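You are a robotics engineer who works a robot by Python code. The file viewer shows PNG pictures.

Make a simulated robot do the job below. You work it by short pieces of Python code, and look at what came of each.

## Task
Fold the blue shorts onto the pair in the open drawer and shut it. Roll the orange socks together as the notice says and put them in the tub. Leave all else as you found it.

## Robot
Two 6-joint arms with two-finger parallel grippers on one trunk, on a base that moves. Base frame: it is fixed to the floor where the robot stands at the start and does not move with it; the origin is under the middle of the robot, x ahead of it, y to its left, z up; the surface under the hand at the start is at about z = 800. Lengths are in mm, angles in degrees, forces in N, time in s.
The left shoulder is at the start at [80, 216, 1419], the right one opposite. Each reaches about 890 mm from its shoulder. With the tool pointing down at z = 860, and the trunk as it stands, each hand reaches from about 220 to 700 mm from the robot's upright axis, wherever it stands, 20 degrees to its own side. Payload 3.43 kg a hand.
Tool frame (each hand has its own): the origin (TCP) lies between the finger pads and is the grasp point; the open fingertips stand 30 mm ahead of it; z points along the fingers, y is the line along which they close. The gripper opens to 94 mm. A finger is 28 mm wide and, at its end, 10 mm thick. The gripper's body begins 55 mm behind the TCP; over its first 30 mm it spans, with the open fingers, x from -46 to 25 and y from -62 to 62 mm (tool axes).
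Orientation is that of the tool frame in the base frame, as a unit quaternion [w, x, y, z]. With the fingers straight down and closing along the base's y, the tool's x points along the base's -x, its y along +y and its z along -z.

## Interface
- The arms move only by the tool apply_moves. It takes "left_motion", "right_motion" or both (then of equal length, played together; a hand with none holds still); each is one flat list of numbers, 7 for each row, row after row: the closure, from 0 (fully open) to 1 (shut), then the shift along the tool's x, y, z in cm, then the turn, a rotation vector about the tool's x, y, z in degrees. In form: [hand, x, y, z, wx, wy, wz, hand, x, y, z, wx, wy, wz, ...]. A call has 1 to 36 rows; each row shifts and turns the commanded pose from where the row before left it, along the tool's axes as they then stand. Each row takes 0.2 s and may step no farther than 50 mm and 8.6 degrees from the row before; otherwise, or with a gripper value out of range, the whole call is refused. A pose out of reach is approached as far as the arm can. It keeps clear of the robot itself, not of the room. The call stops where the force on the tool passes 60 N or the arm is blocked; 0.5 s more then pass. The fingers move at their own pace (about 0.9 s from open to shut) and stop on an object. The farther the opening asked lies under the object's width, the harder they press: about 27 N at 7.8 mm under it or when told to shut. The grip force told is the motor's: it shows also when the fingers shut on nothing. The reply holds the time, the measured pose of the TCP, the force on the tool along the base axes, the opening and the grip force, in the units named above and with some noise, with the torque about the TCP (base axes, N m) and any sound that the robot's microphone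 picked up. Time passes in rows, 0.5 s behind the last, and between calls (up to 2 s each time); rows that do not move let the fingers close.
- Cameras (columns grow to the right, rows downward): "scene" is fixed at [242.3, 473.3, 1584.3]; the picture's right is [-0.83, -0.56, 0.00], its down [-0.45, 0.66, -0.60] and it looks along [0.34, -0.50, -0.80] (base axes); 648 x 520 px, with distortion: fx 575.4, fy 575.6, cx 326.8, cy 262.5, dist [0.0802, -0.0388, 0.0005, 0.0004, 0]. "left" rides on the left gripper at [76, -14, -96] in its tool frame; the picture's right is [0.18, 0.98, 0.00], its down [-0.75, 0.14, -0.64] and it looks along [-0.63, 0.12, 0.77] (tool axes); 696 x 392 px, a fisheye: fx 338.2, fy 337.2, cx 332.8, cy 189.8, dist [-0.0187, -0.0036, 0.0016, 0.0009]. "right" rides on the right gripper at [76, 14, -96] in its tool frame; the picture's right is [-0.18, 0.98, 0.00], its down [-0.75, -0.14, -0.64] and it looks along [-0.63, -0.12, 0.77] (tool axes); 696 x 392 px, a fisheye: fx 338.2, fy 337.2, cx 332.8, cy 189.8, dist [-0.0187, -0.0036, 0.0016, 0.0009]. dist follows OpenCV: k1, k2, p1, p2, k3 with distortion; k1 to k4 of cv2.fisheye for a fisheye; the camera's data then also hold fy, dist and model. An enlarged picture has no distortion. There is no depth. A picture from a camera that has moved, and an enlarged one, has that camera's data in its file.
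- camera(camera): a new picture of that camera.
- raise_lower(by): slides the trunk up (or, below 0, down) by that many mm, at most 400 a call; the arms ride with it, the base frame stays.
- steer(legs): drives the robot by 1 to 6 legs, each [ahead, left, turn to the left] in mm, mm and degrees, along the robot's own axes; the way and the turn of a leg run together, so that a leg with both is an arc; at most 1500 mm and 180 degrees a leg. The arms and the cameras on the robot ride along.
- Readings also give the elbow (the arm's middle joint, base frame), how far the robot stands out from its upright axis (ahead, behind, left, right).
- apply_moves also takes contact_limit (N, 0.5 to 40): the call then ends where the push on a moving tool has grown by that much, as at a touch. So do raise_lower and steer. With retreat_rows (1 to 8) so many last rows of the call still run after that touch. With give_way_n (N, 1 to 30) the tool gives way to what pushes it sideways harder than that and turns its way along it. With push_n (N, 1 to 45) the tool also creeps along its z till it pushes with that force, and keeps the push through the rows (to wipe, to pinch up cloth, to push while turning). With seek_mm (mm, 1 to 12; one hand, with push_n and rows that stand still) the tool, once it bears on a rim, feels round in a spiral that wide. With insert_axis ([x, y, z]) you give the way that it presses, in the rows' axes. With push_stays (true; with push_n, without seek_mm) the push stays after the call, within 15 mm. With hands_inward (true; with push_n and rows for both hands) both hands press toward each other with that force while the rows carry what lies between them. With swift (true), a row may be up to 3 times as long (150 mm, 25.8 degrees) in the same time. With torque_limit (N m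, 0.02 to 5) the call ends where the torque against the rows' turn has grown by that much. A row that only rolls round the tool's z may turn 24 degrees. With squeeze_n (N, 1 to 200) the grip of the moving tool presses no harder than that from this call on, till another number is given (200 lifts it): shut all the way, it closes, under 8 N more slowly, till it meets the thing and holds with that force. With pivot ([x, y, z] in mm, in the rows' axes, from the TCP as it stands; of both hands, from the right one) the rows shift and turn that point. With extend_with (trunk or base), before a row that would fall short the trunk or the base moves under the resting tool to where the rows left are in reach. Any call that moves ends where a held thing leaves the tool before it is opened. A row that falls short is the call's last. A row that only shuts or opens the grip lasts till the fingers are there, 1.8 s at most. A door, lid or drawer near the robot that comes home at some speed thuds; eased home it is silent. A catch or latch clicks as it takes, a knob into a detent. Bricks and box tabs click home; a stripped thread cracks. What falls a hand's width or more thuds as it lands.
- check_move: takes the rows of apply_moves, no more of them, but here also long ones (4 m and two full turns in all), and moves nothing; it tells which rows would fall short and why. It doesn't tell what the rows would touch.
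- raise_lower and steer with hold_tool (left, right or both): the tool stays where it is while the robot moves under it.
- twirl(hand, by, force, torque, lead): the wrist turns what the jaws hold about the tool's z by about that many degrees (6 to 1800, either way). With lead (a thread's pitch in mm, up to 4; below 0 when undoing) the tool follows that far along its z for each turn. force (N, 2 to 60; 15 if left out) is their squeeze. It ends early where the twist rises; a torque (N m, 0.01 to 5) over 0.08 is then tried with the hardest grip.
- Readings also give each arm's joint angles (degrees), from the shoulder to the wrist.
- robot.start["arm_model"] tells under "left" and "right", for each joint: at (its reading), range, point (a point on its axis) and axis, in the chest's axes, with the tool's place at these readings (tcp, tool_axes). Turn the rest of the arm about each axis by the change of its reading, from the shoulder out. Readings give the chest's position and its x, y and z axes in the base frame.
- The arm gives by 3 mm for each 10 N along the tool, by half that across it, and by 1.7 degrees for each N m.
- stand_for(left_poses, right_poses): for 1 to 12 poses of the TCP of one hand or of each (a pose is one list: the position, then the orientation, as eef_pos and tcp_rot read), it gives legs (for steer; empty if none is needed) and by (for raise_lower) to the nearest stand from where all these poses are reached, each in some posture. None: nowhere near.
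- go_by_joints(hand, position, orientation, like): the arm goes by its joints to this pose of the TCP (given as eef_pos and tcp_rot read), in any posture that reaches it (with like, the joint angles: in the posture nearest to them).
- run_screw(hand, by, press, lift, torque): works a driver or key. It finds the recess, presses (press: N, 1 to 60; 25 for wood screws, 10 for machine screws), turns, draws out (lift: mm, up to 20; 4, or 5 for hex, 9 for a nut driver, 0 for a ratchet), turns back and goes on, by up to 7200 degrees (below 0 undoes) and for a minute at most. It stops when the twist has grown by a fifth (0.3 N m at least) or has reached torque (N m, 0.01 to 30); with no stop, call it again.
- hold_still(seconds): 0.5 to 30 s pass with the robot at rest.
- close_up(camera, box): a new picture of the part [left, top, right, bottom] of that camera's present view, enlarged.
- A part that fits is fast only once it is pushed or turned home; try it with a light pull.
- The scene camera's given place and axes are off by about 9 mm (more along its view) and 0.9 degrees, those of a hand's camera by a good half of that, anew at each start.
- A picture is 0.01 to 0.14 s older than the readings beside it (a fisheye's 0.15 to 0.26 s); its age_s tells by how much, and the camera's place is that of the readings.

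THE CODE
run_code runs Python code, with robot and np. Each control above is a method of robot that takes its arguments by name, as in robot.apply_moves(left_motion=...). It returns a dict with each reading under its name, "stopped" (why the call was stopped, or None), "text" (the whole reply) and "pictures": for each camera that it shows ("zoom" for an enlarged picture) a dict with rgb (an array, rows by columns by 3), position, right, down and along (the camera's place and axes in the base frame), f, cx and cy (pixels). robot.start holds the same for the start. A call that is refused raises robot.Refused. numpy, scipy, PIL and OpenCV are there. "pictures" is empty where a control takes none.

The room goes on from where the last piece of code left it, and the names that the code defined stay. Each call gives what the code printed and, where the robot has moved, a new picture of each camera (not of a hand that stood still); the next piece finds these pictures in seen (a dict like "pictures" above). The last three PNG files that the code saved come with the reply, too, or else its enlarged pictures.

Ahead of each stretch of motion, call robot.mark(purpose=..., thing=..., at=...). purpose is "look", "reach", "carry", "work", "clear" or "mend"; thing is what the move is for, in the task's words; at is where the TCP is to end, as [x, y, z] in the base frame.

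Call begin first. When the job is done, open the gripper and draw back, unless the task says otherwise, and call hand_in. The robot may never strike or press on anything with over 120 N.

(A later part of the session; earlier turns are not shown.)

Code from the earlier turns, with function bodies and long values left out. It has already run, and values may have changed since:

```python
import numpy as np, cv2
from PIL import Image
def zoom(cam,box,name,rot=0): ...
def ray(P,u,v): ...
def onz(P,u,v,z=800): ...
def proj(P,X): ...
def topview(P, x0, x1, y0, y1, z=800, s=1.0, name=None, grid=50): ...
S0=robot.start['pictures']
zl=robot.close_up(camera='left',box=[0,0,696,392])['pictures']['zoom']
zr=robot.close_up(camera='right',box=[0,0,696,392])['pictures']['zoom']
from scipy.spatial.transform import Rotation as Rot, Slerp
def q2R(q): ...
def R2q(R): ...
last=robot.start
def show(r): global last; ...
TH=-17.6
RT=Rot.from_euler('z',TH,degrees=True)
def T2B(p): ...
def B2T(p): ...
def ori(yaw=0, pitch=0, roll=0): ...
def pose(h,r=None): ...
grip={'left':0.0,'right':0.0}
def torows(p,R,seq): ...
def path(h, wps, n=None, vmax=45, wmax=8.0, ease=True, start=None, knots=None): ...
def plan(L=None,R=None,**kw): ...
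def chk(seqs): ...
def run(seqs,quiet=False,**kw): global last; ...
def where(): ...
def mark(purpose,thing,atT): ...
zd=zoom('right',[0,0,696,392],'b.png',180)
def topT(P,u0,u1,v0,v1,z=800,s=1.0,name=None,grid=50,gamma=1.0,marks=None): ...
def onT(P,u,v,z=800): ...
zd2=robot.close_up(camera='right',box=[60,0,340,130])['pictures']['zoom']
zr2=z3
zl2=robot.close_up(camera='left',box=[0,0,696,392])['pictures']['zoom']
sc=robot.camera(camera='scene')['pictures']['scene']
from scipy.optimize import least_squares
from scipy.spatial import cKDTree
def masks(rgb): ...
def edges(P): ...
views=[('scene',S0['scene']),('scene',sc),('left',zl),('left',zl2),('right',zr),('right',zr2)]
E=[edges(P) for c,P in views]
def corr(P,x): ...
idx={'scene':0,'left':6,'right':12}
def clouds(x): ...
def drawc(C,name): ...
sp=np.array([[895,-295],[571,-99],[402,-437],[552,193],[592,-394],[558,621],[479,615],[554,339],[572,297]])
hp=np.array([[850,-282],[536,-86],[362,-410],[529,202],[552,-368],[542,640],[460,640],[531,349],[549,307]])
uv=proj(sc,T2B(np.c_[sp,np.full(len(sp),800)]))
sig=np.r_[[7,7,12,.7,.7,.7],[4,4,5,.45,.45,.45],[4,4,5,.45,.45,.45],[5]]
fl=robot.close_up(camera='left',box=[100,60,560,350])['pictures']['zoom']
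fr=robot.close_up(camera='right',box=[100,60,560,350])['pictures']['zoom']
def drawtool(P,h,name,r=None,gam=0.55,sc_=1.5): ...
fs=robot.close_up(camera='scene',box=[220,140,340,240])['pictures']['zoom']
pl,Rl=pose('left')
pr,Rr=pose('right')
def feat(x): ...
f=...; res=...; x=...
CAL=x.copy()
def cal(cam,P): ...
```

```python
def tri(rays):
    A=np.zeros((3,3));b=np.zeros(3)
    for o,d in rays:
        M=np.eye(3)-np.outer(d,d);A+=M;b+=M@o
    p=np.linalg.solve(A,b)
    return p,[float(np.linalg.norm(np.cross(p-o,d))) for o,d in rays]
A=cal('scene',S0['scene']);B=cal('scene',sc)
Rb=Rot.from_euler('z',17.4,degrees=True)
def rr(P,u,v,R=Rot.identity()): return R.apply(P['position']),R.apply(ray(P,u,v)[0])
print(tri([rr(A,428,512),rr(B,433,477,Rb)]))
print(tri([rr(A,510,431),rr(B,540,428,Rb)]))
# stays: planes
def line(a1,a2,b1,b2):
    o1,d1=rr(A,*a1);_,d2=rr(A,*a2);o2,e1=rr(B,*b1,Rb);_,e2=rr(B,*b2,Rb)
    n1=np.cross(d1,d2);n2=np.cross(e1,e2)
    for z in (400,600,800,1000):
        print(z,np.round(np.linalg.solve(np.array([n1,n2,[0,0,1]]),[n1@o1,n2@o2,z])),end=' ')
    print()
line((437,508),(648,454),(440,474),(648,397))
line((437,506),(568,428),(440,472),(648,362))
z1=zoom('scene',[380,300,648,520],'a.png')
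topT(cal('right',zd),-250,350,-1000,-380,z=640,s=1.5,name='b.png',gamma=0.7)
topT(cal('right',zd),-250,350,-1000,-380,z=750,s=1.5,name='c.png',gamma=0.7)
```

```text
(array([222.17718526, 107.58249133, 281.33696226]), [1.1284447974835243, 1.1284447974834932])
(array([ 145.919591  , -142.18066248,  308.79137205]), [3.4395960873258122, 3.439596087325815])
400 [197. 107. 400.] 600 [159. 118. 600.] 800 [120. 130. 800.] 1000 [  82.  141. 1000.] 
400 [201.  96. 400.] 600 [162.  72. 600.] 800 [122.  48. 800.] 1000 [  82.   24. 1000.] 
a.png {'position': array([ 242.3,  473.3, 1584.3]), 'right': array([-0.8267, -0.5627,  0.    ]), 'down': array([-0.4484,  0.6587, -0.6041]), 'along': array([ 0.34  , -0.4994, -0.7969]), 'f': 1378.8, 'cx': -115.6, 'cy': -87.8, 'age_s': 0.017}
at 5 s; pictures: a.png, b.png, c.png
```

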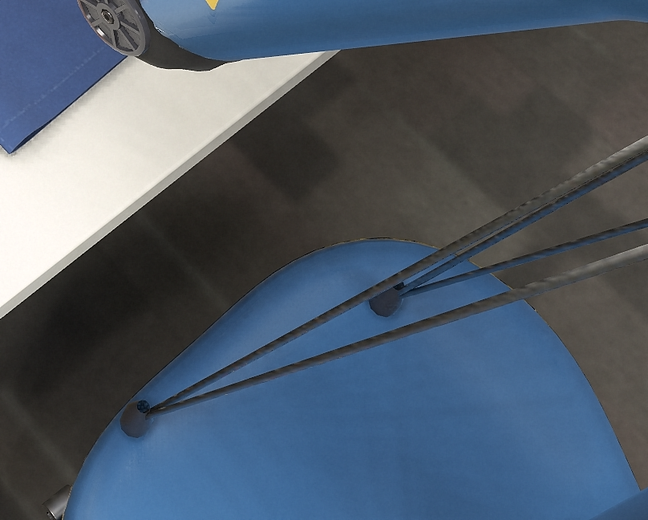

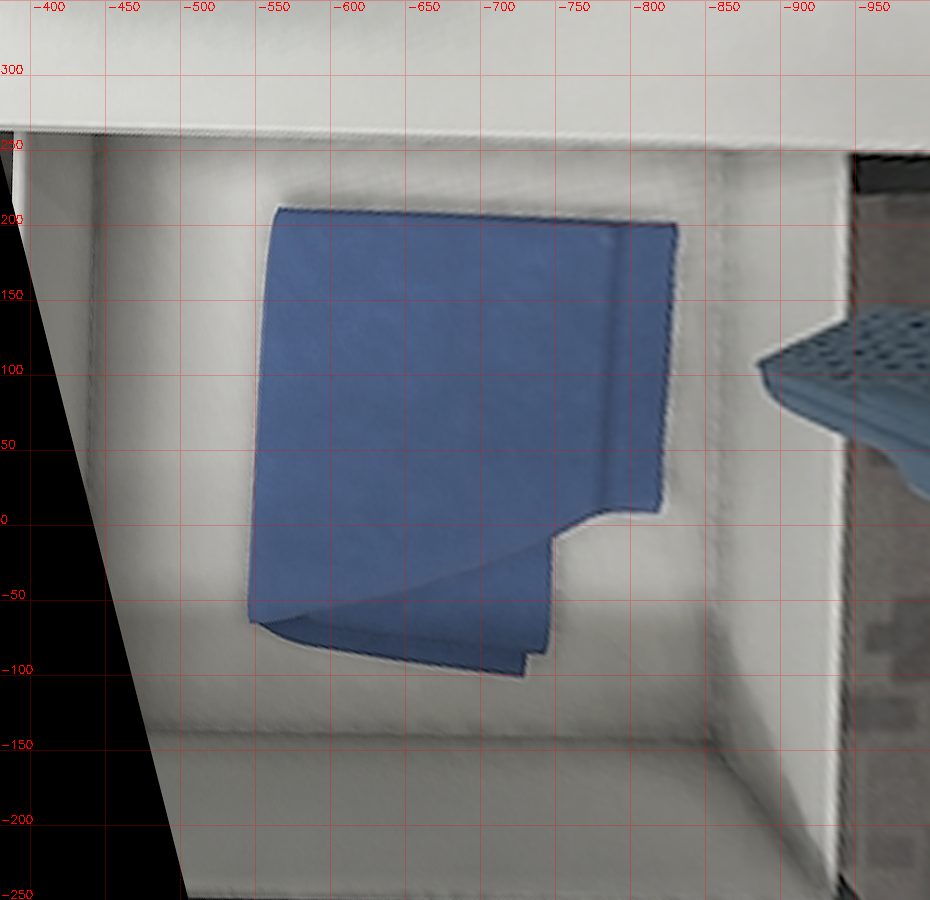

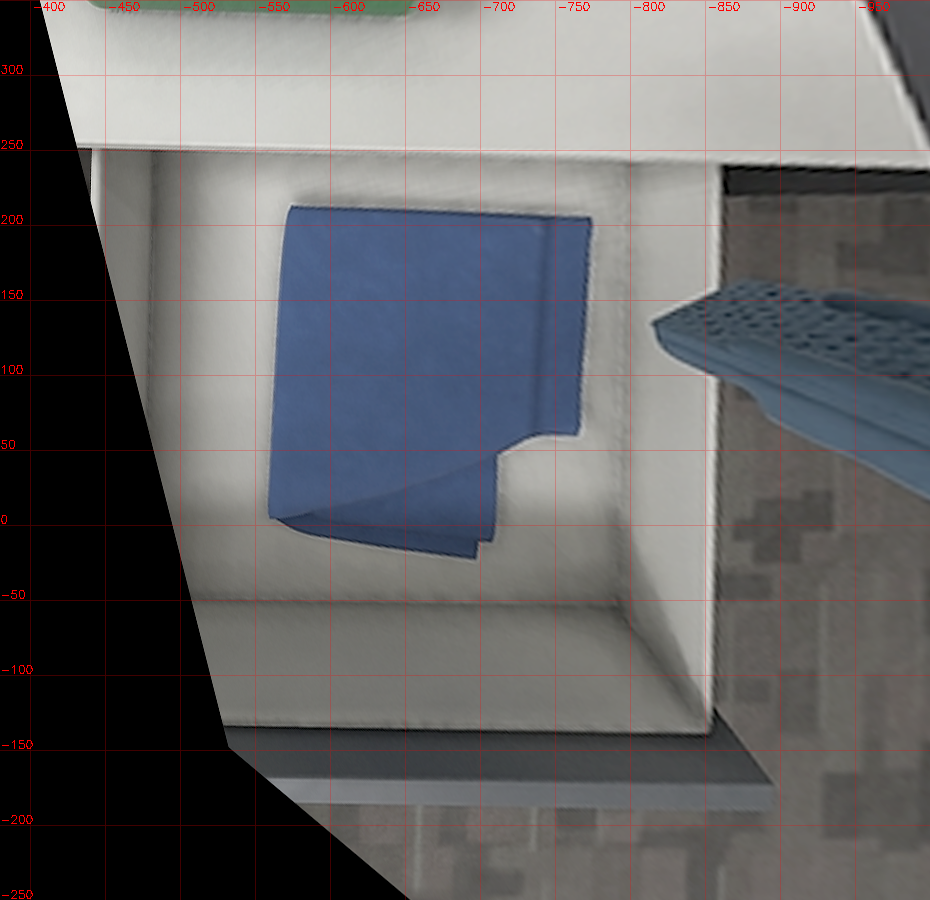

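```python
where()
topT(cal('scene',sc),-350,500,-450,500,z=280,s=0.9,name='a.png',gamma=0.6)
AM=robot.start['arm_model']
def fk(h,q):
    m=AM[h];R=np.eye(3);t=np.zeros(3);pts=[]
    for i in range(7):
        p=np.array(m['point'][i]);a=np.array(m['axis'][i]);pts.append(R@p+t)
        if i==2: continue
        Ri=Rot.from_rotvec(a/np.linalg.norm(a)*np.radians(q[i]-m['at'][i])).as_matrix()
        t=R@(p-Ri@p)+t;R=R@Ri
    return R@np.array(m['tcp'])+t,R@np.array(m['tool_axes']).T,np.array(pts)
def ik(h,pT,R,stand,q0=None):
    # stand: u,v,heading(T),chest z
    Rb=Rot.from_euler('z',stand[2],degrees=True);o=np.array([stand[0],stand[1],stand[3]])
    p=Rb.inv().apply(np.array(pT,float)-o);M=(Rb.inv()*RT.inv()*R).as_matrix()
    m=AM[h];ix=[0,1,3,4,5,6];lo=np.array([m['range'][i][0] for i in ix]);hi=np.array([m['range'][i][1] for i in ix])
    def full(y): q=np.zeros(7);q[ix]=y;return q
    def f(y):
        pp,RR,_=fk(h,full(y));return np.r_[pp-p,150*Rot.from_matrix(RR@M.T).as_rotvec()]
    if q0 is None:
        sh=np.array(m['point'][1]);w=p-205*M[:,2];a=np.degrees(np.arctan2(w[1]-sh[1],w[0]-sh[0]))
        yaw=np.degrees(np.arctan2(-M[0,1],M[1,1]))
        q0=[a if h=='left' else -a,35,0,80,0,-100,((yaw-a+180)%360-180)*(1 if h=='left' else -1)]
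    r=least_squares(f,np.clip(np.array(q0,float)[ix],lo+.5,hi-.5),bounds=(lo,hi))
    q=full(r.x);pts=fk(h,q)[2]
    return q,float(np.linalg.norm(r.fun)),Rb.apply(pts)+o,pts
def rep(h,pT,R,stand,q0=None):
    q,e,W,C=ik(h,pT,R,stand,q0)
    print(h,'err %.1f'%e,'q',np.round(q[[0,1,3,4,5,6]]),'elbowT',np.round(W[3]),'elbow rob',np.round(C[3][:2]),'wristT',np.round(W[5]));return q
p,R=pose('right');rep('right',B2T(p),R,[0,0,0.2,1418.4]);print(last['right_joint angles'])
for st in ([60,350,-40,1330],[60,300,-35,1330],[80,300,-25,1330]):
    print(st)
    rep('left',[790,105,826],ori(-90,30),st);rep('right',[375,205,828],ori(-90,15),st)
for st in ([60,-60,-40,1330],[60,-100,-35,1330],[80,-100,-25,1330]):
    print(st)
    rep('left',[805,-255,840],ori(-90,-20,20),st);rep('right',[400,-395,840],ori(-90,-20),st)
```

```text
left T [567.  219.4 985.9] x [-1.   -0.01 -0.  ] y [-0.01  1.    0.  ] z [ 0.  0. -1.] elbT [ 259.  218. 1102.]
right T [ 233.6 -674.4  986.5] x [-0.42  0.91  0.  ] y [ 0.91  0.42 -0.  ] z [-0. -0. -1.] elbT [ 137. -383. 1100.]
baseT [-0.5  0. ] 0.2 chest z 1418.4
right err 0.0 q [  72.   23.   90.   -0. -113.   -7.] elbowT [ 137. -384. 1100.] elbow rob [ 136. -384.] wristT [ 234. -674. 1191.]
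[71.9, 23.3, 0.0, 90.0, -0.1, -113.3, -6.6]
[60, 350, -40, 1330]
left err 0.0 q [ 14.  46.  33.  29. -67. -73.] elbowT [ 517.  340. 1104.] elbow rob [357. 286.] wristT [ 790.  207. 1004.]
right err 0.0 q [ -58.    9.   96.  -15. -109.  103.] elbowT [ 74. 163. 979.] elbow rob [ 131. -135.] wristT [ 375.  258. 1026.]
[60, 300, -35, 1330]
left err 0.0 q [ 13.  44.  35.  29. -70. -75.] elbowT [ 507.  324. 1097.] elbow rob [353. 276.] wristT [ 790.  207. 1004.]
right err 0.0 q [ -61.   10.   95.  -14. -111.  111.] elbowT [ 90. 120. 979.] elbow rob [ 128. -130.] wristT [ 375.  258. 1026.]
[80, 300, -25, 1330]
left err 1.2 q [  0.  56.  12.  32. -58. -80.] elbowT [ 533.  327. 1156.] elbow rob [400. 216.] wristT [ 788.  208. 1004.]
right err 0.0 q [ -56.    2.  105.  -14. -114.  116.] elbowT [105.  97. 969.] elbow rob [ 108. -174.] wristT [ 375.  258. 1026.]
[60, -60, -40, 1330]
left err 0.7 q [  2.  57.  12. -30. -70. -38.] elbowT [ 515. -148. 1166.] elbow rob [404. 225.] wristT [ 738. -324. 1021.]
right err 0.0 q [ -16.   17.   87.   20. -111.   72.] elbowT [ 111. -334.  994.] elbow rob [ 215. -177.] wristT [ 400. -465. 1033.]
[60, -100, -35, 1330]
left err 0.0 q [ -1.  51.  25. -29. -74. -43.] elbowT [ 497. -149. 1134.] elbow rob [386. 210.] wristT [ 739. -325. 1021.]
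right err 0.0 q [ -15.   11.   94.   20. -111.   77.] elbowT [ 103. -359.  982.] elbow rob [ 183. -187.] wristT [ 400. -465. 1033.]
[80, -100, -25, 1330]
left err 10.7 q [-13.  58.  12. -30. -67. -38.] elbowT [ 501. -138. 1167.] elbow rob [397. 144.] wristT [ 727. -313. 1025.]
right err 0.0 q [  -3.    2.  106.   20. -114.   76.] elbowT [ 109. -348.  970.] elbow rob [ 131. -213.] wristT [ 400. -465. 1033.]
at 5 s; pictures: a.png
```

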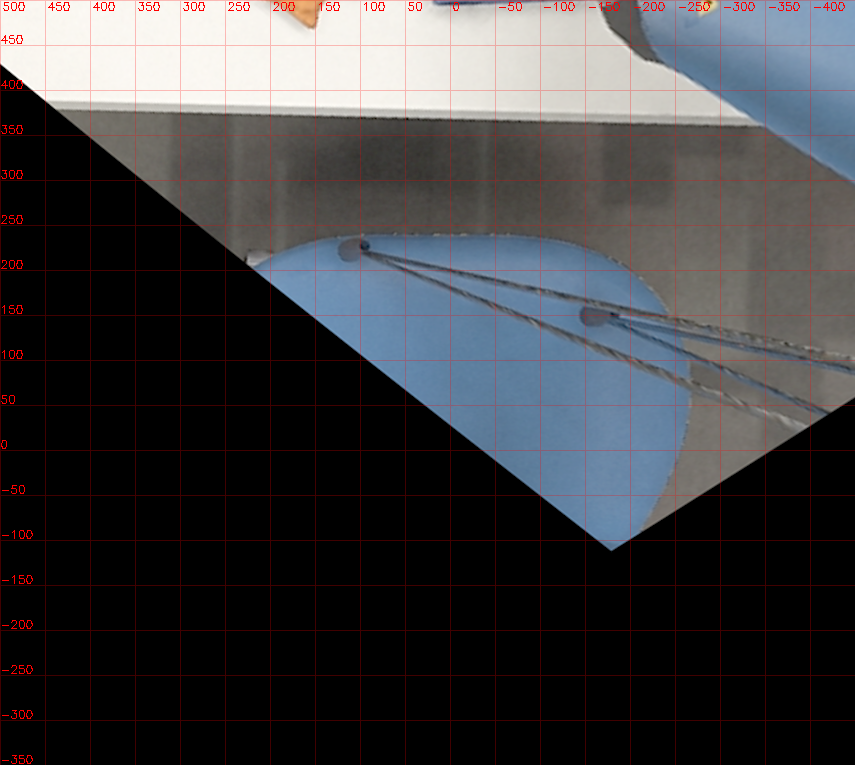

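```python
def cur_stand():
    b=last['robot x, y, heading'];p=B2T([b[0],b[1],0]);return [p[0],p[1],b[2]-TH,last['chest position'][2]]
def rel(pT,R,stand,to=None):
    # the pose that has, to the robot as it stands now, the same relation as (pT,R) to the robot at stand
    c=to or cur_stand();Rd=Rot.from_euler('z',c[2]-stand[2],degrees=True)
    p=Rd.apply(np.array(pT,float)-[stand[0],stand[1],stand[3]])+[c[0],c[1],c[3]]
    return p,Rd*R
def chk_at(stand,L=None,R=None):
    a={}
    for h,w in (('left',L),('right',R)):
        if w is None: continue
        seq=[]
        for pT,Ro in w:
            p,Rr_=rel(pT,Ro,stand);seq.append((T2B(p),Rr_,grip[h]))
        a[h+'_motion']=torows(*pose(h),seq)
    print(stand,robot.check_move(**a)['text'])
for st in ([60,300,-35,1330],[60,240,-35,1330],[50,200,-35,1330],[40,160,-30,1330],[40,200,-40,1330]):
    for lean in (15,0):
        chk_at(st,R=[([450,50,900],ori(-90,0)),([378,200,830],ori(-90,lean))],L=[([700,200,900],ori(-60,20)),([775,100,830],ori(-90,30))])
        rep('right',[378,200,830],ori(-90,lean),st)
for st in ([60,-60,-35,1330],[60,0,-35,1330],[60,0,-35,1280],[60,-40,-35,1300]):
    print(st);rep('left',[768,-240,840],ori(-90,-25,20),st);rep('right',[425,-371,870],ori(-90,-45),st)
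```

```text
[60, 300, -35, 1330] right hand would fall short: row 1, 2 (row 1: joint 5 at its end (1 is at the shoulder); short by 695.0 mm and 10.0 degrees; no clear posture reaches the last pose from here; it does with the base 0.0 mm ahead and 100.0 to the left; it does with the tool turned by [14.0, 4.0, 0.0] degrees about the base axes; with extend_with the robot looks for a place from which the rows are in reach)
right err 0.0 q [ -60.   10.   95.  -15. -111.  110.] elbowT [ 92. 120. 980.] elbow rob [ 129. -130.] wristT [ 378.  253. 1028.]
[60, 300, -35, 1330] right hand would fall short: row 1, 2 (row 1: joint 5 at its end (1 is at the shoulder); short by 695.0 mm and 10.0 degrees; another posture of the arm reaches the last pose; with extend_with the robot looks for a place from which the rows are in reach)
right err 0.0 q [ -53.    7.  100.    0. -107.  108.] elbowT [ 79. 103. 975.] elbow rob [ 129. -150.] wristT [ 378.  200. 1035.]
[60, 240, -35, 1330] right hand would fall short: row 1, 2 (row 1: joint 5 at its end (1 is at the shoulder); short by 733.0 mm and 10.0 degrees; no clear posture reaches the last pose from here; it does with the base -71.0 mm ahead and 71.0 to the left; with extend_with the robot looks for a place from which the rows are in reach)
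right err 0.0 q [ -67.   15.   89.  -14. -111.  118.] elbowT [109.  85. 989.] elbow rob [129. -99.] wristT [ 378.  253. 1028.]
[60, 240, -35, 1330] right hand would fall short: row 1, 2 (row 1: joint 5 at its end (1 is at the shoulder); short by 733.0 mm and 10.0 degrees; no clear posture reaches the last pose from here; it does with the base 0.0 mm ahead and 100.0 to the left; it does with the tool turned by [14.0, 27.0, 0.0] degrees about the base axes; with extend_with the robot looks for a place from which the rows are in reach)
right err 0.0 q [ -61.   11.   96.    0. -106.  116.] elbowT [ 95.  63. 981.] elbow rob [ 130. -125.] wristT [ 378.  200. 1035.]
[50, 200, -35, 1330] right hand would fall short: row 1, 2 (row 1: joint 5 at its end (1 is at the shoulder); short by 768.0 mm and 10.0 degrees; no clear posture reaches the last pose from here; it does with the base 0.0 mm ahead and 200.0 to the left; with extend_with the robot looks for a place from which the rows are in reach)
right err 0.0 q [ -70.   20.   82.  -13. -110.  122.] elbowT [ 119.   68. 1001.] elbow rob [132. -69.] wristT [ 378.  253. 1028.]
[50, 200, -35, 1330] right hand would fall short: row 1, 2 (row 1: joint 5 at its end (1 is at the shoulder); short by 768.0 mm and 10.0 degrees; no clear posture reaches the last pose from here; it does with the base -71.0 mm ahead and 71.0 to the left; with extend_with the robot looks for a place from which the rows are in reach)
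right err 0.0 q [ -65.   15.   90.    0. -105.  120.] elbowT [104.  42. 990.] elbow rob [135. -98.] wristT [ 378.  200. 1035.]
[40, 160, -30, 1330] right hand would fall short: row 1, 2 (row 1: joint 5 at its end (1 is at the shoulder); short by 770.0 mm and 5.0 degrees; no clear posture reaches the last pose from here; it does with the base 0.0 mm ahead and 200.0 to the left; with extend_with the robot looks for a place from which the rows are in reach)
right err 0.0 q [ -70.   23.   77.  -12. -109.  127.] elbowT [ 135.   47. 1011.] elbow rob [139. -51.] wristT [ 378.  253. 1028.]
[40, 160, -30, 1330] right hand would fall short: row 1, 2 (row 1: joint 5 at its end (1 is at the shoulder); short by 770.0 mm and 5.0 degrees; no clear posture reaches the last pose from here; it does with the base -71.0 mm ahead and 71.0 to the left; with extend_with the robot looks for a place from which the rows are in reach)
right err 0.0 q [ -65.   18.   86.    0. -104.  125.] elbowT [119.  17. 996.] elbow rob [140. -84.] wristT [ 378.  200. 1035.]
[40, 200, -40, 1330] right hand would fall short: row 1, 2 (row 1: joint 5 at its end (1 is at the shoulder); short by 807.0 mm and 14.0 degrees; no clear posture reaches the last pose from here; it does with the base -141.0 mm ahead and 141.0 to the left; with extend_with the robot looks for a place from which the rows are in reach)
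right err 0.0 q [ -73.   23.   77.  -13. -107.  120.] elbowT [ 110.   79. 1011.] elbow rob [131. -47.] wristT [ 378.  253. 1028.]
[40, 200, -40, 1330] right hand would fall short: row 1, 2 (row 1: joint 5 at its end (1 is at the shoulder); short by 807.0 mm and 14.0 degrees; no clear posture reaches the last pose from here; it does with the base 0.0 mm ahead and 200.0 to the left; with extend_with the robot looks for a place from which the rows are in reach)
right err 0.0 q [ -68.   19.   85.    0. -103.  118.] elbowT [ 96.  53. 999.] elbow rob [137. -76.] wristT [ 378.  200. 1035.]
[60, -60, -35, 1330]
left err 0.0 q [ -6.  53.  21. -32. -79. -36.] elbowT [ 483. -133. 1140.] elbow rob [388. 182.] wristT [ 704. -327. 1015.]
right err 4.1 q [  -6.   20.   78.   44. -115.   75.] elbowT [ 142. -360. 1003.] elbow rob [ 240. -199.] wristT [ 422. -515. 1013.]
[60, 0, -35, 1330]
left err 21.5 q [-10.  58.  12. -32. -71. -32.] elbowT [ 480.  -98. 1167.] elbow rob [401. 161.] wristT [ 683. -299. 1024.]
right err 10.1 q [  -0.   26.   70.   42. -115.   68.] elbowT [ 157. -331. 1019.] elbow rob [ 269. -216.] wristT [ 419. -514. 1011.]
[60, 0, -35, 1280]
left err 8.6 q [-10.  62.  12. -31. -78. -34.] elbowT [ 487. -107. 1141.] elbow rob [411. 157.] wristT [ 695. -316. 1018.]
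right err 31.6 q [   1.   22.   82.   47. -115.   75.] elbowT [ 141. -323.  959.] elbow rob [ 252. -218.] wristT [ 398. -509. 1002.]
[60, -40, -35, 1300]
left err 0.0 q [ -8.  54.  24. -32. -83. -38.] elbowT [ 481. -122. 1118.] elbow rob [392. 174.] wristT [ 704. -327. 1015.]
right err 19.2 q [  -4.   20.   83.   46. -115.   77.] elbowT [ 138. -346.  973.] elbow rob [ 239. -206.] wristT [ 409. -512. 1007.]
at 5 s; pictures: scene
```

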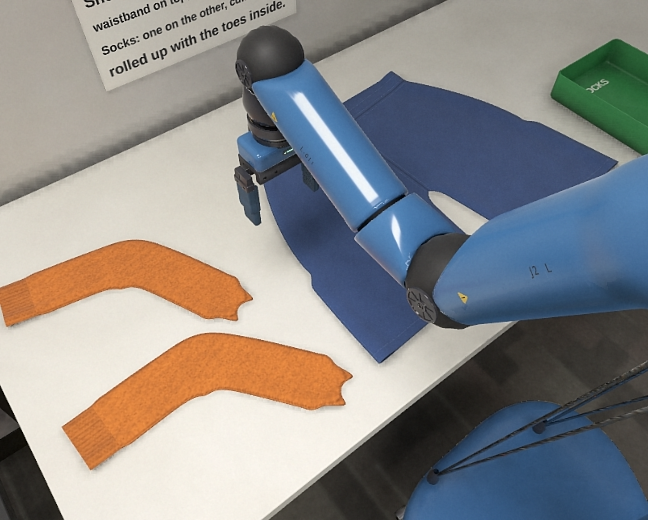

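```python
def rob2T(p,st): return Rot.from_euler('z',st[2],degrees=True).apply([p[0],p[1],0])+[st[0],st[1],p[2]]
for cz in (1350,1380):
    stA=[50,360,-50,cz];stB=[50,-110,-32,cz]
    for lean in (20,10):
        chk_at(stA,R=[(rob2T([450,-450,910],stA),ori(-85,0)),(rob2T([480,-100,910],stA),ori(-90,0)),([378,200,870],ori(-100,lean)),([378,200,830],ori(-100,lean))],L=[([700,100,900],ori(-80,20)),([775,100,830],ori(-100,35))])
        rep('right',[378,200,830],ori(-100,lean),stA)
    rep('left',[775,100,830],ori(-100,35),stA)
    print('mid A');rep('left',[756,52,935],ori(-99,15),stA);rep('right',[404,85,1020],ori(-99,-5),stA)
    print('end');rep('left',[768,-240,840],ori(-78,-30,20),stB);rep('right',[425,-371,870],ori(-78,-40),stB)
```

```text
Traceback (most recent call last):
  File "code17", line 6, in <module>
    chk_at(stA,R=[(rob2T([450,-450,910],stA),ori(-85,0)),(rob2T([480,-100,910],stA),ori(-90,0)),([378,200,870],ori(-100,lean)),([378,200,830],ori(-100,lean))],L=[([700,100,900],ori(-80,20)),([775,100,830],ori(-100,35))])
    ~~~~~~^^^^^^^^^^^^^^^^^^^^^^^^^^^^^^^^^^^^^^^^^^^^^^^^^^^^^^^^^^^^^^^^^^^^^^^^^^^^^^^^^^^^^^^^^^^^^^^^^^^^^^^^^^^^^^^^^^^^^^^^^^^^^^^^^^^^^^^^^^^^^^^^^^^^^^^^^^^^^^^^^^^^^^^^^^^^^^^^^^^^^^^^^^^^^^^^^^^^^^^^^^^^^^^^^^
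  File "code16", line 17, in chk_at
    print(stand,robot.check_move(**a)['text'])
                ~~~~~~~~~~~~~~~~^^^^^
Refused: give rows for one hand, or as many for the one as for the other
at 5 s; pictures: none, as the robot has not moved
```

```python
for cz in (1350,1380):
    stA=[50,360,-50,cz];stB=[50,-110,-32,cz]
    for lean in (20,10):
        chk_at(stA,R=[(rob2T([450,-450,910],stA),ori(-85,0)),(rob2T([480,-100,910],stA),ori(-90,0)),([378,200,870],ori(-100,lean)),([378,200,830],ori(-100,lean))],L=[([650,80,900],ori(-65,10)),([700,100,900],ori(-80,20)),([775,100,870],ori(-100,35)),([775,100,830],ori(-100,35))])
        rep('right',[378,200,830],ori(-100,lean),stA)
    rep('left',[775,100,830],ori(-100,35),stA)
    print('mid A');rep('left',[756,52,935],ori(-99,15),stA);rep('right',[404,85,1020],ori(-99,-5),stA)
    print('end');rep('left',[768,-240,840],ori(-78,-30,20),stB);rep('right',[425,-371,870],ori(-78,-40),stB)
```

```text
[50, 360, -50, 1350] right hand would fall short: row 1, 2, 3, 4 (row 1: joint 5 at its end (1 is at the shoulder); short by 202.0 mm and 19.0 degrees; no clear posture reaches the last pose from here; it does with the base 0.0 mm ahead and 100.0 to the left; it does with the tool turned by [28.0, 11.0, 0.0] degrees about the base axes; with extend_with the robot looks for a place from which the rows are in reach)
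right err 0.0 q [ -63.   18.   80.  -19. -105.  110.] elbowT [  79.  195. 1017.] elbow rob [146. -84.] wristT [ 390.  269. 1023.]
[50, 360, -50, 1350] right hand would fall short: row 1, 2, 3, 4 (row 1: joint 5 at its end (1 is at the shoulder); short by 202.0 mm and 19.0 degrees; no clear posture reaches the last pose from here; it does with the base 0.0 mm ahead and 100.0 to the left; it does with the tool turned by [14.0, -6.0, 2.0] degrees about the base axes; with extend_with the robot looks for a place from which the rows are in reach)
right err 0.0 q [ -59.   16.   84.  -10. -103.  107.] elbowT [  70.  183. 1012.] elbow rob [148. -99.] wristT [ 384.  235. 1032.]
left err 0.0 q [ 27.  43.  33.  36. -71. -88.] elbowT [ 519.  331. 1111.] elbow rob [324. 341.] wristT [795. 216. 998.]
mid A
left err 0.0 q [ 16.  44.  55.  14. -93. -64.] elbowT [ 499.  282. 1117.] elbow rob [348. 294.] wristT [ 764.  104. 1133.]
right err 43.6 q [ -38.   21.  109.    7. -115.   92.] elbowT [  97.  127. 1025.] elbow rob [ 208. -114.] wristT [ 359.   72. 1199.]
end
left err 19.6 q [ -5.  55.  12. -33. -76. -26.] elbowT [ 485. -162. 1173.] elbow rob [397. 186.] wristT [ 707. -332. 1018.]
right err 3.6 q [ -12.   20.   78.   38. -115.   69.] elbowT [ 150. -389. 1021.] elbow rob [ 232. -184.] wristT [ 450. -500. 1026.]
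[50, 360, -50, 1380] left hand would fall short: row 4 (row 4: the arm is stretched; short by 7.0 mm and 0.0 degrees; the last pose is in reach with the trunk moved by -150.0 mm; with extend_with the robot looks for a place from which the rows are in reach)
right hand would fall short: row 3, 4 (row 3: the arm would meet the robot's body; short by 47.0 mm and 4.0 degrees; no clear posture reaches the last pose from here; it does with the base 0.0 mm ahead and 100.0 to the left; it does with the tool turned by [28.0, 11.0, 0.0] degrees about the base axes; with extend_with the robot looks for a place from which the rows are in reach)
right err 0.0 q [ -63.   18.   74.  -19. -100.  111.] elbowT [  80.  195. 1047.] elbow rob [146. -83.] wristT [ 390.  269. 1023.]
[50, 360, -50, 1380] left hand would fall short: row 4 (row 4: the arm is stretched; short by 7.0 mm and 0.0 degrees; the last pose is in reach with the trunk moved by -150.0 mm; with extend_with the robot looks for a place from which the rows are in reach)
right hand would fall short: row 3, 4 (row 3: the arm would meet the robot's body; short by 18.0 mm and 1.0 degrees; no clear posture reaches the last pose from here; it does with the base 0.0 mm ahead and 100.0 to the left; it does with the tool turned by [14.0, 6.0, 0.0] degrees about the base axes; with extend_with the robot looks for a place from which the rows are in reach)
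right err 0.0 q [-59.  16.  79.  -9. -98. 108.] elbowT [  69.  183. 1042.] elbow rob [148. -99.] wristT [ 384.  235. 1032.]
left err 3.5 q [ 27.  50.  12.  40. -60. -96.] elbowT [ 545.  320. 1177.] elbow rob [349. 354.] wristT [ 790.  217. 1000.]
mid A
left err 0.0 q [ 16.  44.  50.  14. -88. -65.] elbowT [ 499.  282. 1147.] elbow rob [348. 294.] wristT [ 764.  104. 1133.]
right err 30.7 q [ -38.   21.  104.    7. -115.   91.] elbowT [  97.  127. 1055.] elbow rob [ 208. -114.] wristT [ 372.   71. 1207.]
end
left err 29.0 q [ -5.  53.  12. -33. -71. -25.] elbowT [ 480. -157. 1190.] elbow rob [389. 188.] wristT [ 698. -321. 1024.]
right err 0.0 q [ -12.   20.   72.   36. -112.   66.] elbowT [ 153. -390. 1053.] elbow rob [ 236. -183.] wristT [ 452. -500. 1027.]
at 5 s; pictures: scene
```

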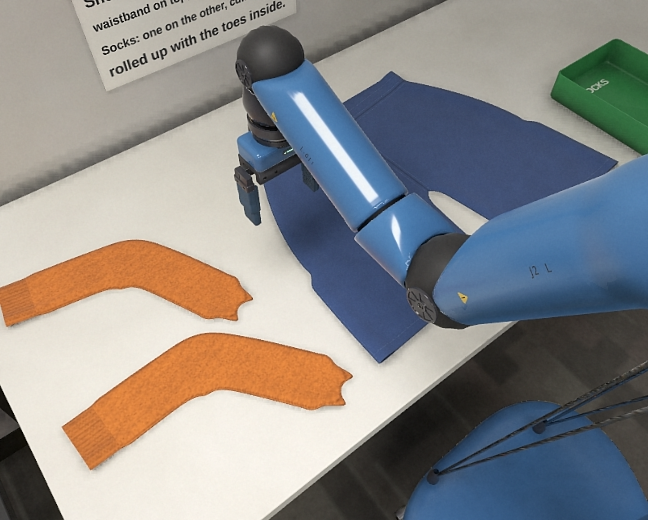

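```python
for cz,hd in ((1360,-36),(1340,-36)):
    stA=[45,340,hd,cz];stB=[45,-125,hd,cz];stM=[45,140,hd,cz]
    print('pick',stA)
    rep('left',[772,92,832],ori(-70,40),stA);rep('right',[378,200,832],ori(-90,12),stA)
    print('lift');rep('left',[753,60,925],ori(-70,40),stA);rep('right',[400,150,955],ori(-90,5,12),stA)
    print('held');rep('left',[753,60,925],ori(-70,40),stM)
    print('end');rep('left',[768,-240,840],ori(-85,-20,20),stB);rep('right',[425,-371,870],ori(-85,-40,5),stB)
    chk_at([45,340,hd,cz],R=[(rob2T([450,-450,cz-440],stA),ori(-85,0)),(rob2T([500,-100,cz-440],stA),ori(-90,0)),([378,200,870],ori(-90,12)),([378,200,830],ori(-90,12))],L=[([650,100,920],ori(-55,10)),([700,100,900],ori(-65,25)),([765,100,870],ori(-70,40)),([772,92,830],ori(-70,40))])
```

```text
pick [45, 340, -36, 1360]
left err 0.0 q [  9.  38.  40.  34. -51. -59.] elbowT [ 459.  353. 1095.] elbow rob [327. 254.] wristT [727. 216. 989.]
right err 0.0 q [ -53.    9.   92.  -12. -104.  105.] elbowT [  74.  147. 1009.] elbow rob [ 137. -139.] wristT [ 378.  243. 1033.]
lift
left err 0.0 q [  5.  33.  64.  26. -67. -43.] elbowT [ 434.  349. 1078.] elbow rob [310. 236.] wristT [ 708.  184. 1082.]
right err 0.0 q [ -43.    9.  115.   -7. -113.   95.] elbowT [  76.  131. 1008.] elbow rob [ 148. -151.] wristT [ 358.  168. 1155.]
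held
left err 0.0 q [ 26.  21.  84.  34. -84. -57.] elbowT [ 397.  239. 1034.] elbow rob [226. 287.] wristT [ 708.  184. 1082.]
end
left err 0.0 q [  2.  40.  41. -28. -80. -43.] elbowT [ 453. -144. 1107.] elbow rob [341. 225.] wristT [ 708. -316. 1021.]
right err 0.0 q [ -16.   18.   78.   40. -107.   72.] elbowT [ 122. -396. 1027.] elbow rob [ 221. -174.] wristT [ 423. -503. 1026.]
[45, 340, -36, 1360] right hand would fall short: row 1, 2 (row 1: joint 5 at its end (1 is at the shoulder); short by 202.0 mm and 10.0 degrees; another posture of the arm reaches the last pose; with extend_with the robot looks for a place from which the rows are in reach)
pick [45, 340, -36, 1340]
left err 0.0 q [  9.  36.  47.  32. -55. -55.] elbowT [ 451.  357. 1068.] elbow rob [319. 253.] wristT [727. 216. 989.]
right err 0.0 q [ -53.   10.   95.  -12. -108.  104.] elbowT [ 76. 148. 989.] elbow rob [ 138. -137.] wristT [ 378.  243. 1033.]
lift
left err 0.0 q [  5.  34.  67.  26. -70. -41.] elbowT [ 435.  348. 1059.] elbow rob [310. 236.] wristT [ 708.  184. 1082.]
right err 2.5 q [ -43.   10.  117.   -7. -115.   94.] elbowT [ 82. 132. 990.] elbow rob [ 153. -147.] wristT [ 355.  168. 1153.]
held
left err 0.0 q [ 26.  21.  87.  34. -86. -55.] elbowT [ 400.  238. 1016.] elbow rob [229. 288.] wristT [ 708.  184. 1082.]
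end
left err 0.0 q [  2.  39.  47. -28. -84. -45.] elbowT [ 448. -140. 1080.] elbow rob [335. 225.] wristT [ 708. -316. 1021.]
right err 0.0 q [ -16.   18.   82.   41. -110.   74.] elbowT [ 122. -396. 1007.] elbow rob [ 222. -174.] wristT [ 423. -503. 1026.]
[45, 340, -36, 1340] right hand would fall short: row 1, 2 (row 1: joint 5 at its end (1 is at the shoulder); short by 202.0 mm and 10.0 degrees; another posture of the arm reaches the last pose; with extend_with the robot looks for a place from which the rows are in reach)
at 5 s; pictures: scene
```

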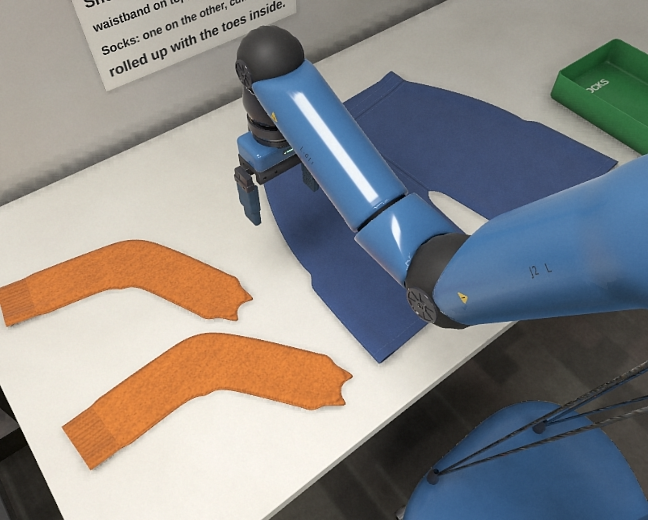

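```python
def leg(to,frm=None,arc=True):
    c=frm or cur_stand();dth=to[2]-c[2]
    d=np.array([to[0]-c[0],to[1]-c[1],0.])
    if arc:
        h=np.radians(dth)/2;k=h/np.sin(h) if abs(h)>1e-6 else 1
        b=Rot.from_euler('z',-(c[2]+dth/2),degrees=True).apply(d)*k
    else: b=Rot.from_euler('z',-c[2],degrees=True).apply(d)
    return [float(b[0]),float(b[1]),float(dth)]
stA=[45,340,-36,1360]
print(leg(stA))
mark('reach','blue shorts, left leg',[378,200,880])
r=robot.steer(legs=[leg(stA)]);show(r);where()
```

```text
[-62.18546188578945, 343.1802456589207, -36.2]
stopped None | time_s 8.2 | robot x, y, heading [151.1, 314.2, -52.9] | chest position [148.8, 314.2, 1418.4] | stands out [610.0, 340.0, 380.0, 720.0] | 
left [664.   -8.  985.9] [ 0.     0.445  0.895 -0.001] F [-2.7, 0.8, 0.0] w 93.9 g 0.0 J [0.2, 23.9, 0.0, 88.9, 0.0, -112.8, -0.1] elb [478.0, 236.0, 1102.0]
right [-250.9 -277.2  986.9] [ 0.     0.858  0.514 -0.001] F [-2.5, 0.5, -0.8] w 93.9 g 0.0 J [71.9, 23.2, 0.0, 90.0, 0.0, -113.2, -6.6] elb [-77.0, -26.0, 1100.0]
left T [635.3 193.1 985.9] x [-0.82  0.58 -0.  ] y [ 0.58  0.82 -0.  ] z [-0. -0. -1.] elbT [ 384.  369. 1102.]
right T [-155.3 -340.1  986.9] x [ 0.18  0.98 -0.  ] y [ 0.98 -0.18 -0.  ] z [-0. -0. -1.] elbT [ -66.  -48. 1100.]
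baseT [ 49.  345.2] -35.3 chest z 1418.4
at 8 s; pictures: scene, right, left
```

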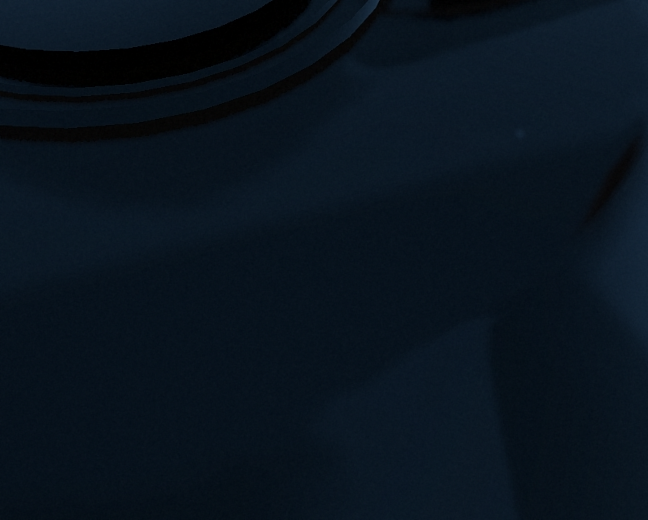

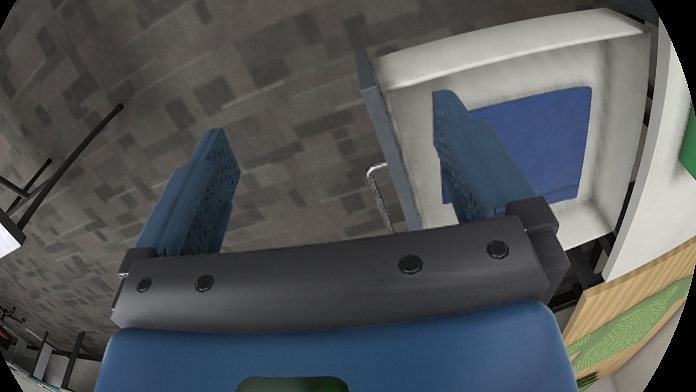

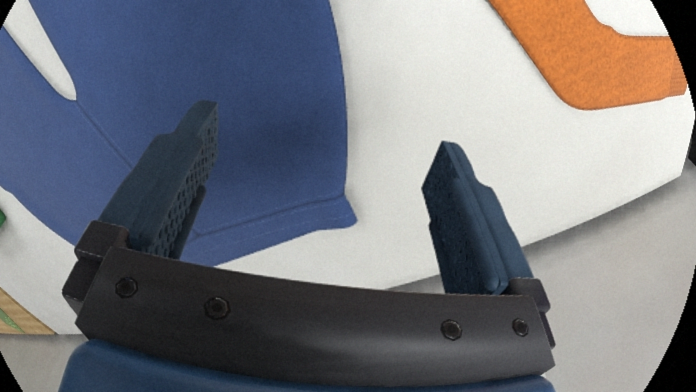

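```python
def cu(cam,box=None):
    box=box or ([0,0,696,392] if cam!='scene' else [0,0,648,520])
    return cal(cam,robot.close_up(camera=cam,box=box)['pictures']['zoom'])
def sv(P,name,g=0.7,rot=0,s=1):
    im=(255*(P['rgb']/255.)**g).astype(np.uint8)
    if s!=1: im=cv2.resize(im,None,fx=s,fy=s,interpolation=cv2.INTER_CUBIC)
    Image.fromarray(im).rotate(rot).save(name)
d2=cu('right',[350,0,680,260]);sv(d2,'a.png',s=1.5)
d1=cal('right',zd);sv(d1,'b.png',s=1.5)
l3=cu('left');topT(l3,300,950,-300,700,name='c.png',s=1.2,gamma=0.8)
```

```text
at 8 s; pictures: a.png, b.png, c.png
```

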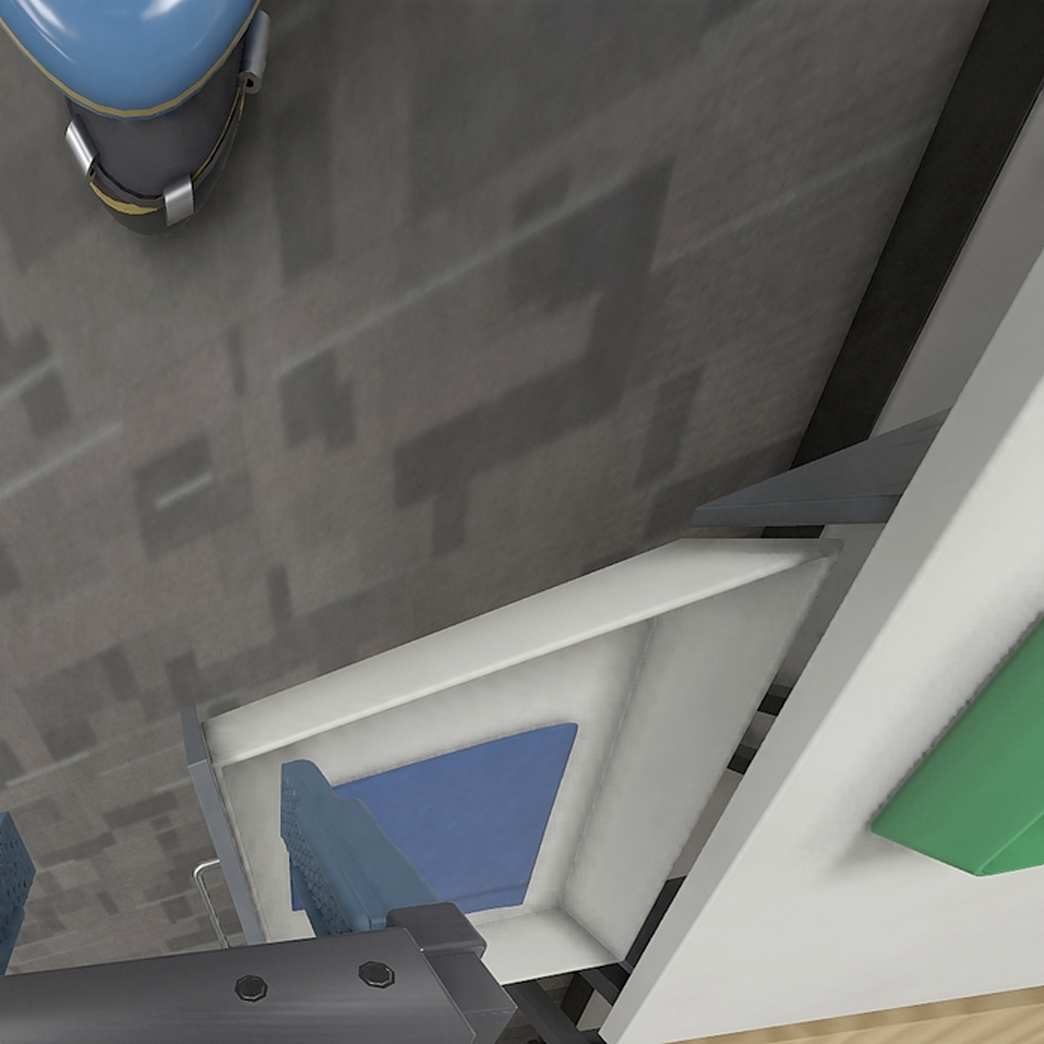

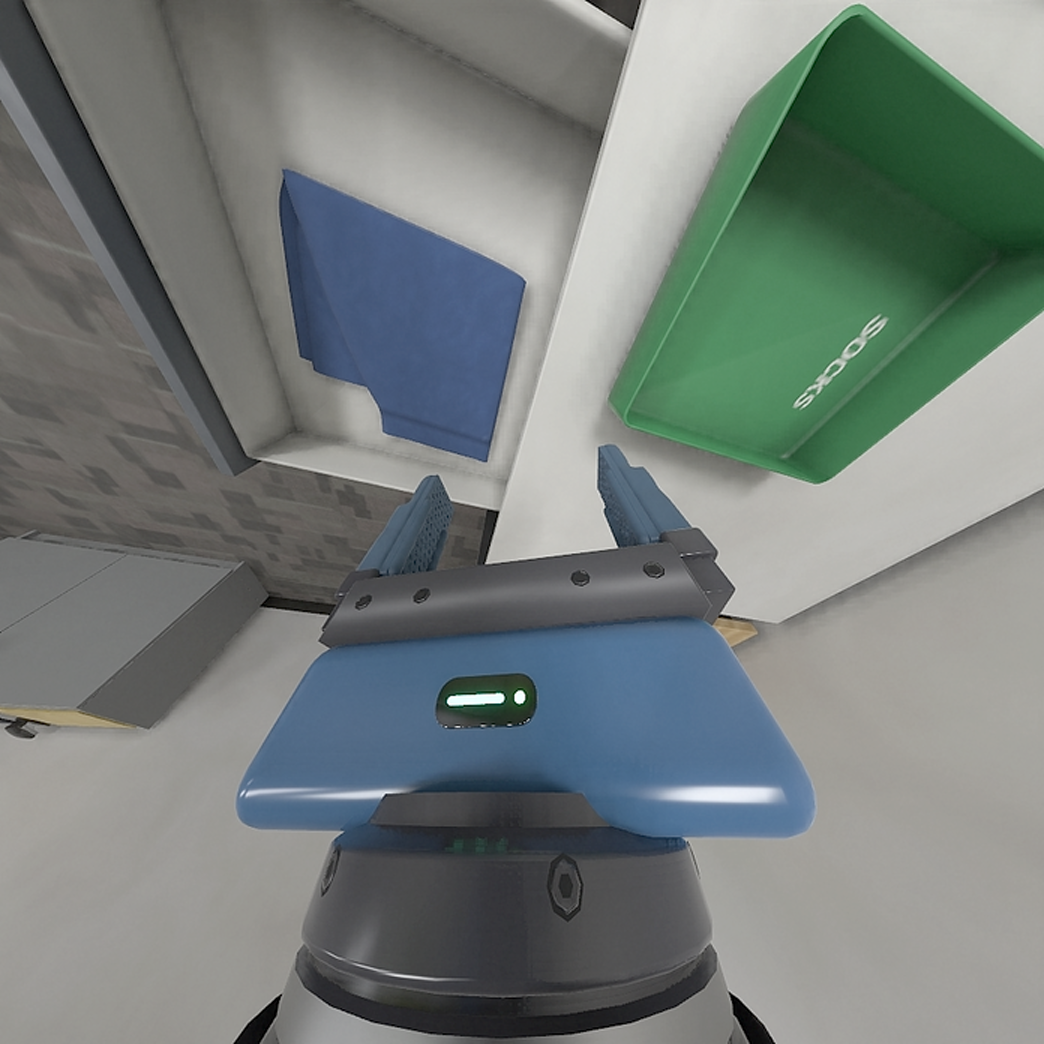

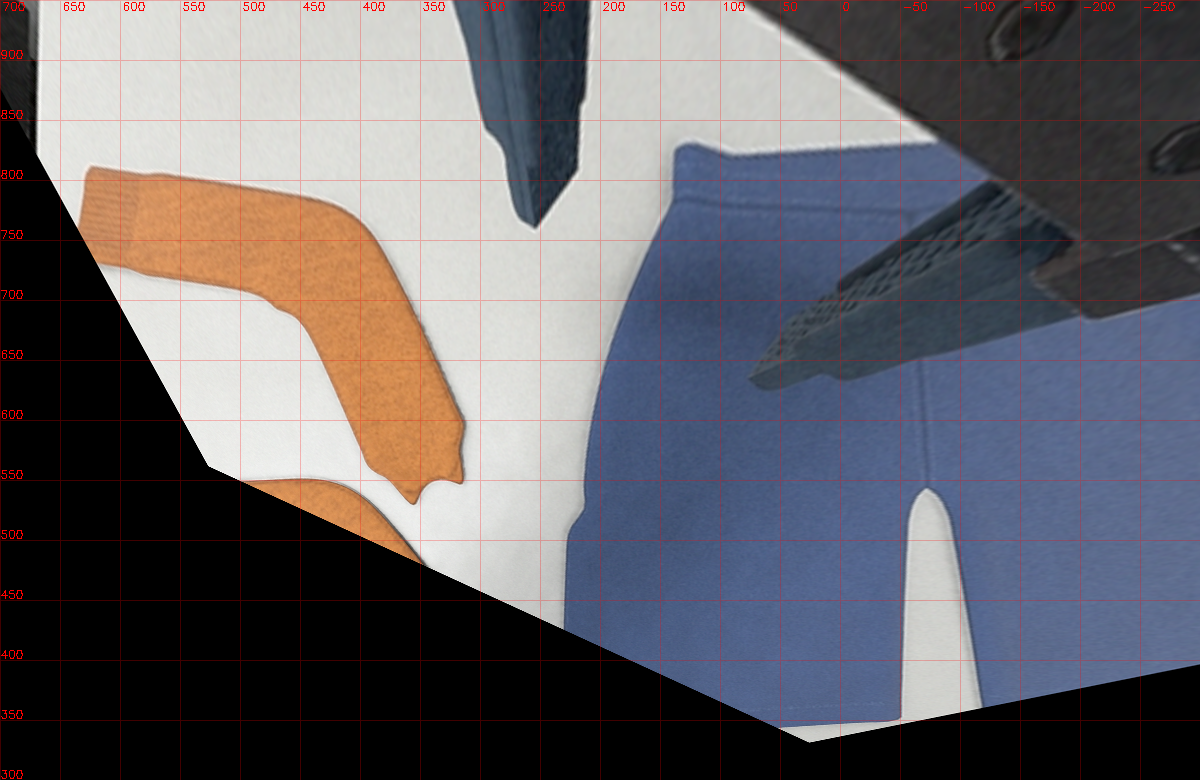

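```python
OT=np.zeros(3)
def T2B(p): return RT.apply(np.array(p,float))+OT
def B2T(p): return RT.inv().apply(np.array(p,float)-OT)
def toT(P):
    Q=dict(P);Q['position']=B2T(P['position'])
    for k in ('right','down','along'): Q[k]=RT.inv().apply(np.array(P[k],float))
    Q['T']=True;return Q
REF=np.concatenate(clouds(CAL))
d1T=toT(cal('right',zd));zr2T=toT(cal('right',zr2));zd2T=toT(cal('right',zd2));scT=toT(cal('scene',sc));sc0T=toT(cal('scene',S0['scene']))
RT0=RT
def sceneT(P):  # the scene camera is fixed in the room: it keeps the first frame
    Q=cal('scene',P);Q=dict(Q);Q['position']=RT0.inv().apply(Q['position'])
    for k in ('right','down','along'): Q[k]=RT0.inv().apply(np.array(Q[k],float))
    Q['T']=True;return Q
def onT(P,u,v,z=800): return onz(P,u,v,z) if P.get('T') else B2T(onz(P,u,v,z))
_proj=proj
def topT(P,u0,u1,v0,v1,z=800,s=1.0,name=None,grid=50,gamma=0.8,marks=None,ref=None):
    if not P.get('T'): P=toT(P)
    xs=np.arange(u1,u0,-1/s);ys=np.arange(v1,v0,-1/s)
    Y,X=np.meshgrid(ys,xs)
    uv=proj(P,np.stack([X.ravel(),Y.ravel(),np.full(X.size,float(z))],1)).astype(np.float32)
    im=cv2.remap(P['rgb'],uv[:,0].reshape(X.shape),uv[:,1].reshape(X.shape),cv2.INTER_CUBIC)
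    out=(255*(im/255.)**gamma).astype(np.uint8)
    if grid:
        ov=out.copy()
        us=range(int(np.ceil(u0/grid))*grid,int(u1)+1,grid);vs=range(int(np.ceil(v0/grid))*grid,int(v1)+1,grid)
        for x in us: r=int(round((u1-x)*s));cv2.line(ov,(0,r),(out.shape[1],r),(255,0,0),1)
        for y in vs: c=int(round((v1-y)*s));cv2.line(ov,(c,0),(c,out.shape[0]),(255,0,0),1)
        out=cv2.addWeighted(ov,0.25,out,0.75,0)
        for x in us: cv2.putText(out,str(x),(0,int(round((u1-x)*s))-2),0,0.38,(255,0,0),1)
        for y in vs: cv2.putText(out,str(y),(int(round((v1-y)*s))+2,10),0,0.38,(255,0,0),1)
    if marks is not None:
        for m in marks: cv2.circle(out,(int((v1-m[1])*s),int((u1-m[0])*s)),4,(0,255,0),1)
    if ref is not None:
        for m in ref: cv2.circle(out,(int((v1-m[1])*s),int((u1-m[0])*s)),0,(255,255,0),1)
    if name: Image.fromarray(out).save(name)
    return im
def shift_frame(dth,dt,about):
    # things seen at p (present T) truly lie at Rz(dth)(p-about)+about+dt
    global RT,OT,TH
    Rz=Rot.from_euler('z',dth,degrees=True);a=np.array([about[0],about[1],0.]);t=a+np.array([dt[0],dt[1],0.])-Rz.apply(a)
    RTn=RT*Rz.inv();OT=OT-RTn.apply(t);RT=RTn;TH=TH-dth
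def icp(X,ref,gate=(25,20,15,10,7,5,5,5),rot=True):
    tr=cKDTree(ref);c=X.mean(0);y=np.zeros(3)
    def ap(y):
        a=np.radians(y[2]);M=np.array([[np.cos(a),-np.sin(a)],[np.sin(a),np.cos(a)]]);return (X-c)@M.T+c+y[:2]
    for g in list(gate)*2:
        d,k=tr.query(ap(y));ok=d<g
        dd,kk=tr.query(ref[k[ok]],25);nb=ref[kk]-ref[kk].mean(1,keepdims=True)
        n=np.linalg.eigh(np.einsum('nki,nkj->nij',nb,nb))[1][:,:,0]
        y=least_squares(lambda y:np.r_[np.sum((ap(y)[ok]-ref[k[ok]])*n,1),y[2]*(2 if rot else 1e4),y[:2]*0.2],y,loss='soft_l1').x
    d,k=tr.query(ap(y));print('icp',np.round(y,2),'about',np.round(c),'inliers',(d<4).sum(),'/',len(X))
    return y,c
e=edges(l3);y,c=icp(onT(l3,e[:,0],e[:,1])[:,:2],REF)
shift_frame(y[2],y[:2],c);where()
d2T=toT(d2)
def t2(a,b,A=d1T,B=d2T):
    p,e=tri([(A['position'],ray(A,a[0]/1.5,a[1]/1.5)[0]),(B['position'],ray(B,b[0]/1.5,b[1]/1.5)[0])]);return np.round(p),round(e[0],1)
print('pile fold/spine corner',t2((526,281),(578,725)))
print('pile waist/spine corner',t2((488,461),(523,904)))
print('tub bottom near right?',t2((609,402),(870,828)))
for z in (620,640): print(z,'back-left floor',onT(d2T,650/1.5,622/1.5,z),'back right floor',onT(d2T,560/1.5,905/1.5,z))
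for z in (735,750,765): print(z,'rim back-left',np.round(onT(d2T,832/1.5,550/1.5,z)),'rim back right',np.round(onT(d2T,620/1.5,960/1.5,z)),'rim front-left',np.round(onT(d2T,222/1.5,765/1.5,z)),'front top',np.round(onT(d2T,190/1.5,765/1.5,z)),'| rim front-right',np.round(onT(d1T,252/1.5,458/1.5,z)))
topT(l3,300,950,-300,700,name='c.png',s=1.2,ref=REF)
topT(d2T,-300,400,-1000,-350,z=745,name='a.png',s=1.3)
topT(d2T,-300,400,-1000,-350,z=640,name='b.png',s=1.3)
```

```text
icp [ -1.8  -10.91  -0.68] about [576. 193.] inliers 2001 / 2022
left T [633.5 181.5 985.9] x [-0.81  0.59 -0.  ] y [ 0.59  0.81 -0.  ] z [-0. -0. -1.] elbT [ 385.  361. 1102.]
right T [-163.4 -342.3  986.9] x [ 0.19  0.98 -0.  ] y [ 0.98 -0.19 -0.  ] z [-0. -0. -1.] elbT [ -70.  -51. 1100.]
baseT [ 49.1 340.5] -36.0 chest z 1418.4
pile fold/spine corner (array([ 213., -566.,  656.]), 0.1)
pile waist/spine corner (array([ 204., -824.,  653.]), 2.2)
tub bottom near right? (array([ 325., -644.,  803.]), 1.1)
620 back-left floor [ 281.84471903 -504.07334438  620.        ] back right floor [ 280.45099144 -891.87158454  620.        ]
640 back-left floor [ 264.05571215 -494.12662077  640.        ] back right floor [ 262.72181948 -865.27607095  640.        ]
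735 rim back-left [ 276. -443.  735.] rim back right [ 270. -878.  735.] rim front-left [-132. -436.  735.] front top [-158. -425.  735.] | rim front-right [-148. -866.  735.]
750 rim back-left [ 258. -436.  750.] rim back right [ 253. -852.  750.] rim front-left [-132. -429.  750.] front top [-157. -419.  750.] | rim front-right [-132. -854.  750.]
765 rim back-left [ 241. -428.  765.] rim back right [ 236. -826.  765.] rim front-left [-132. -422.  765.] front top [-156. -412.  765.] | rim front-right [-116. -843.  765.]
at 8 s; pictures: c.png, a.png, b.png
```

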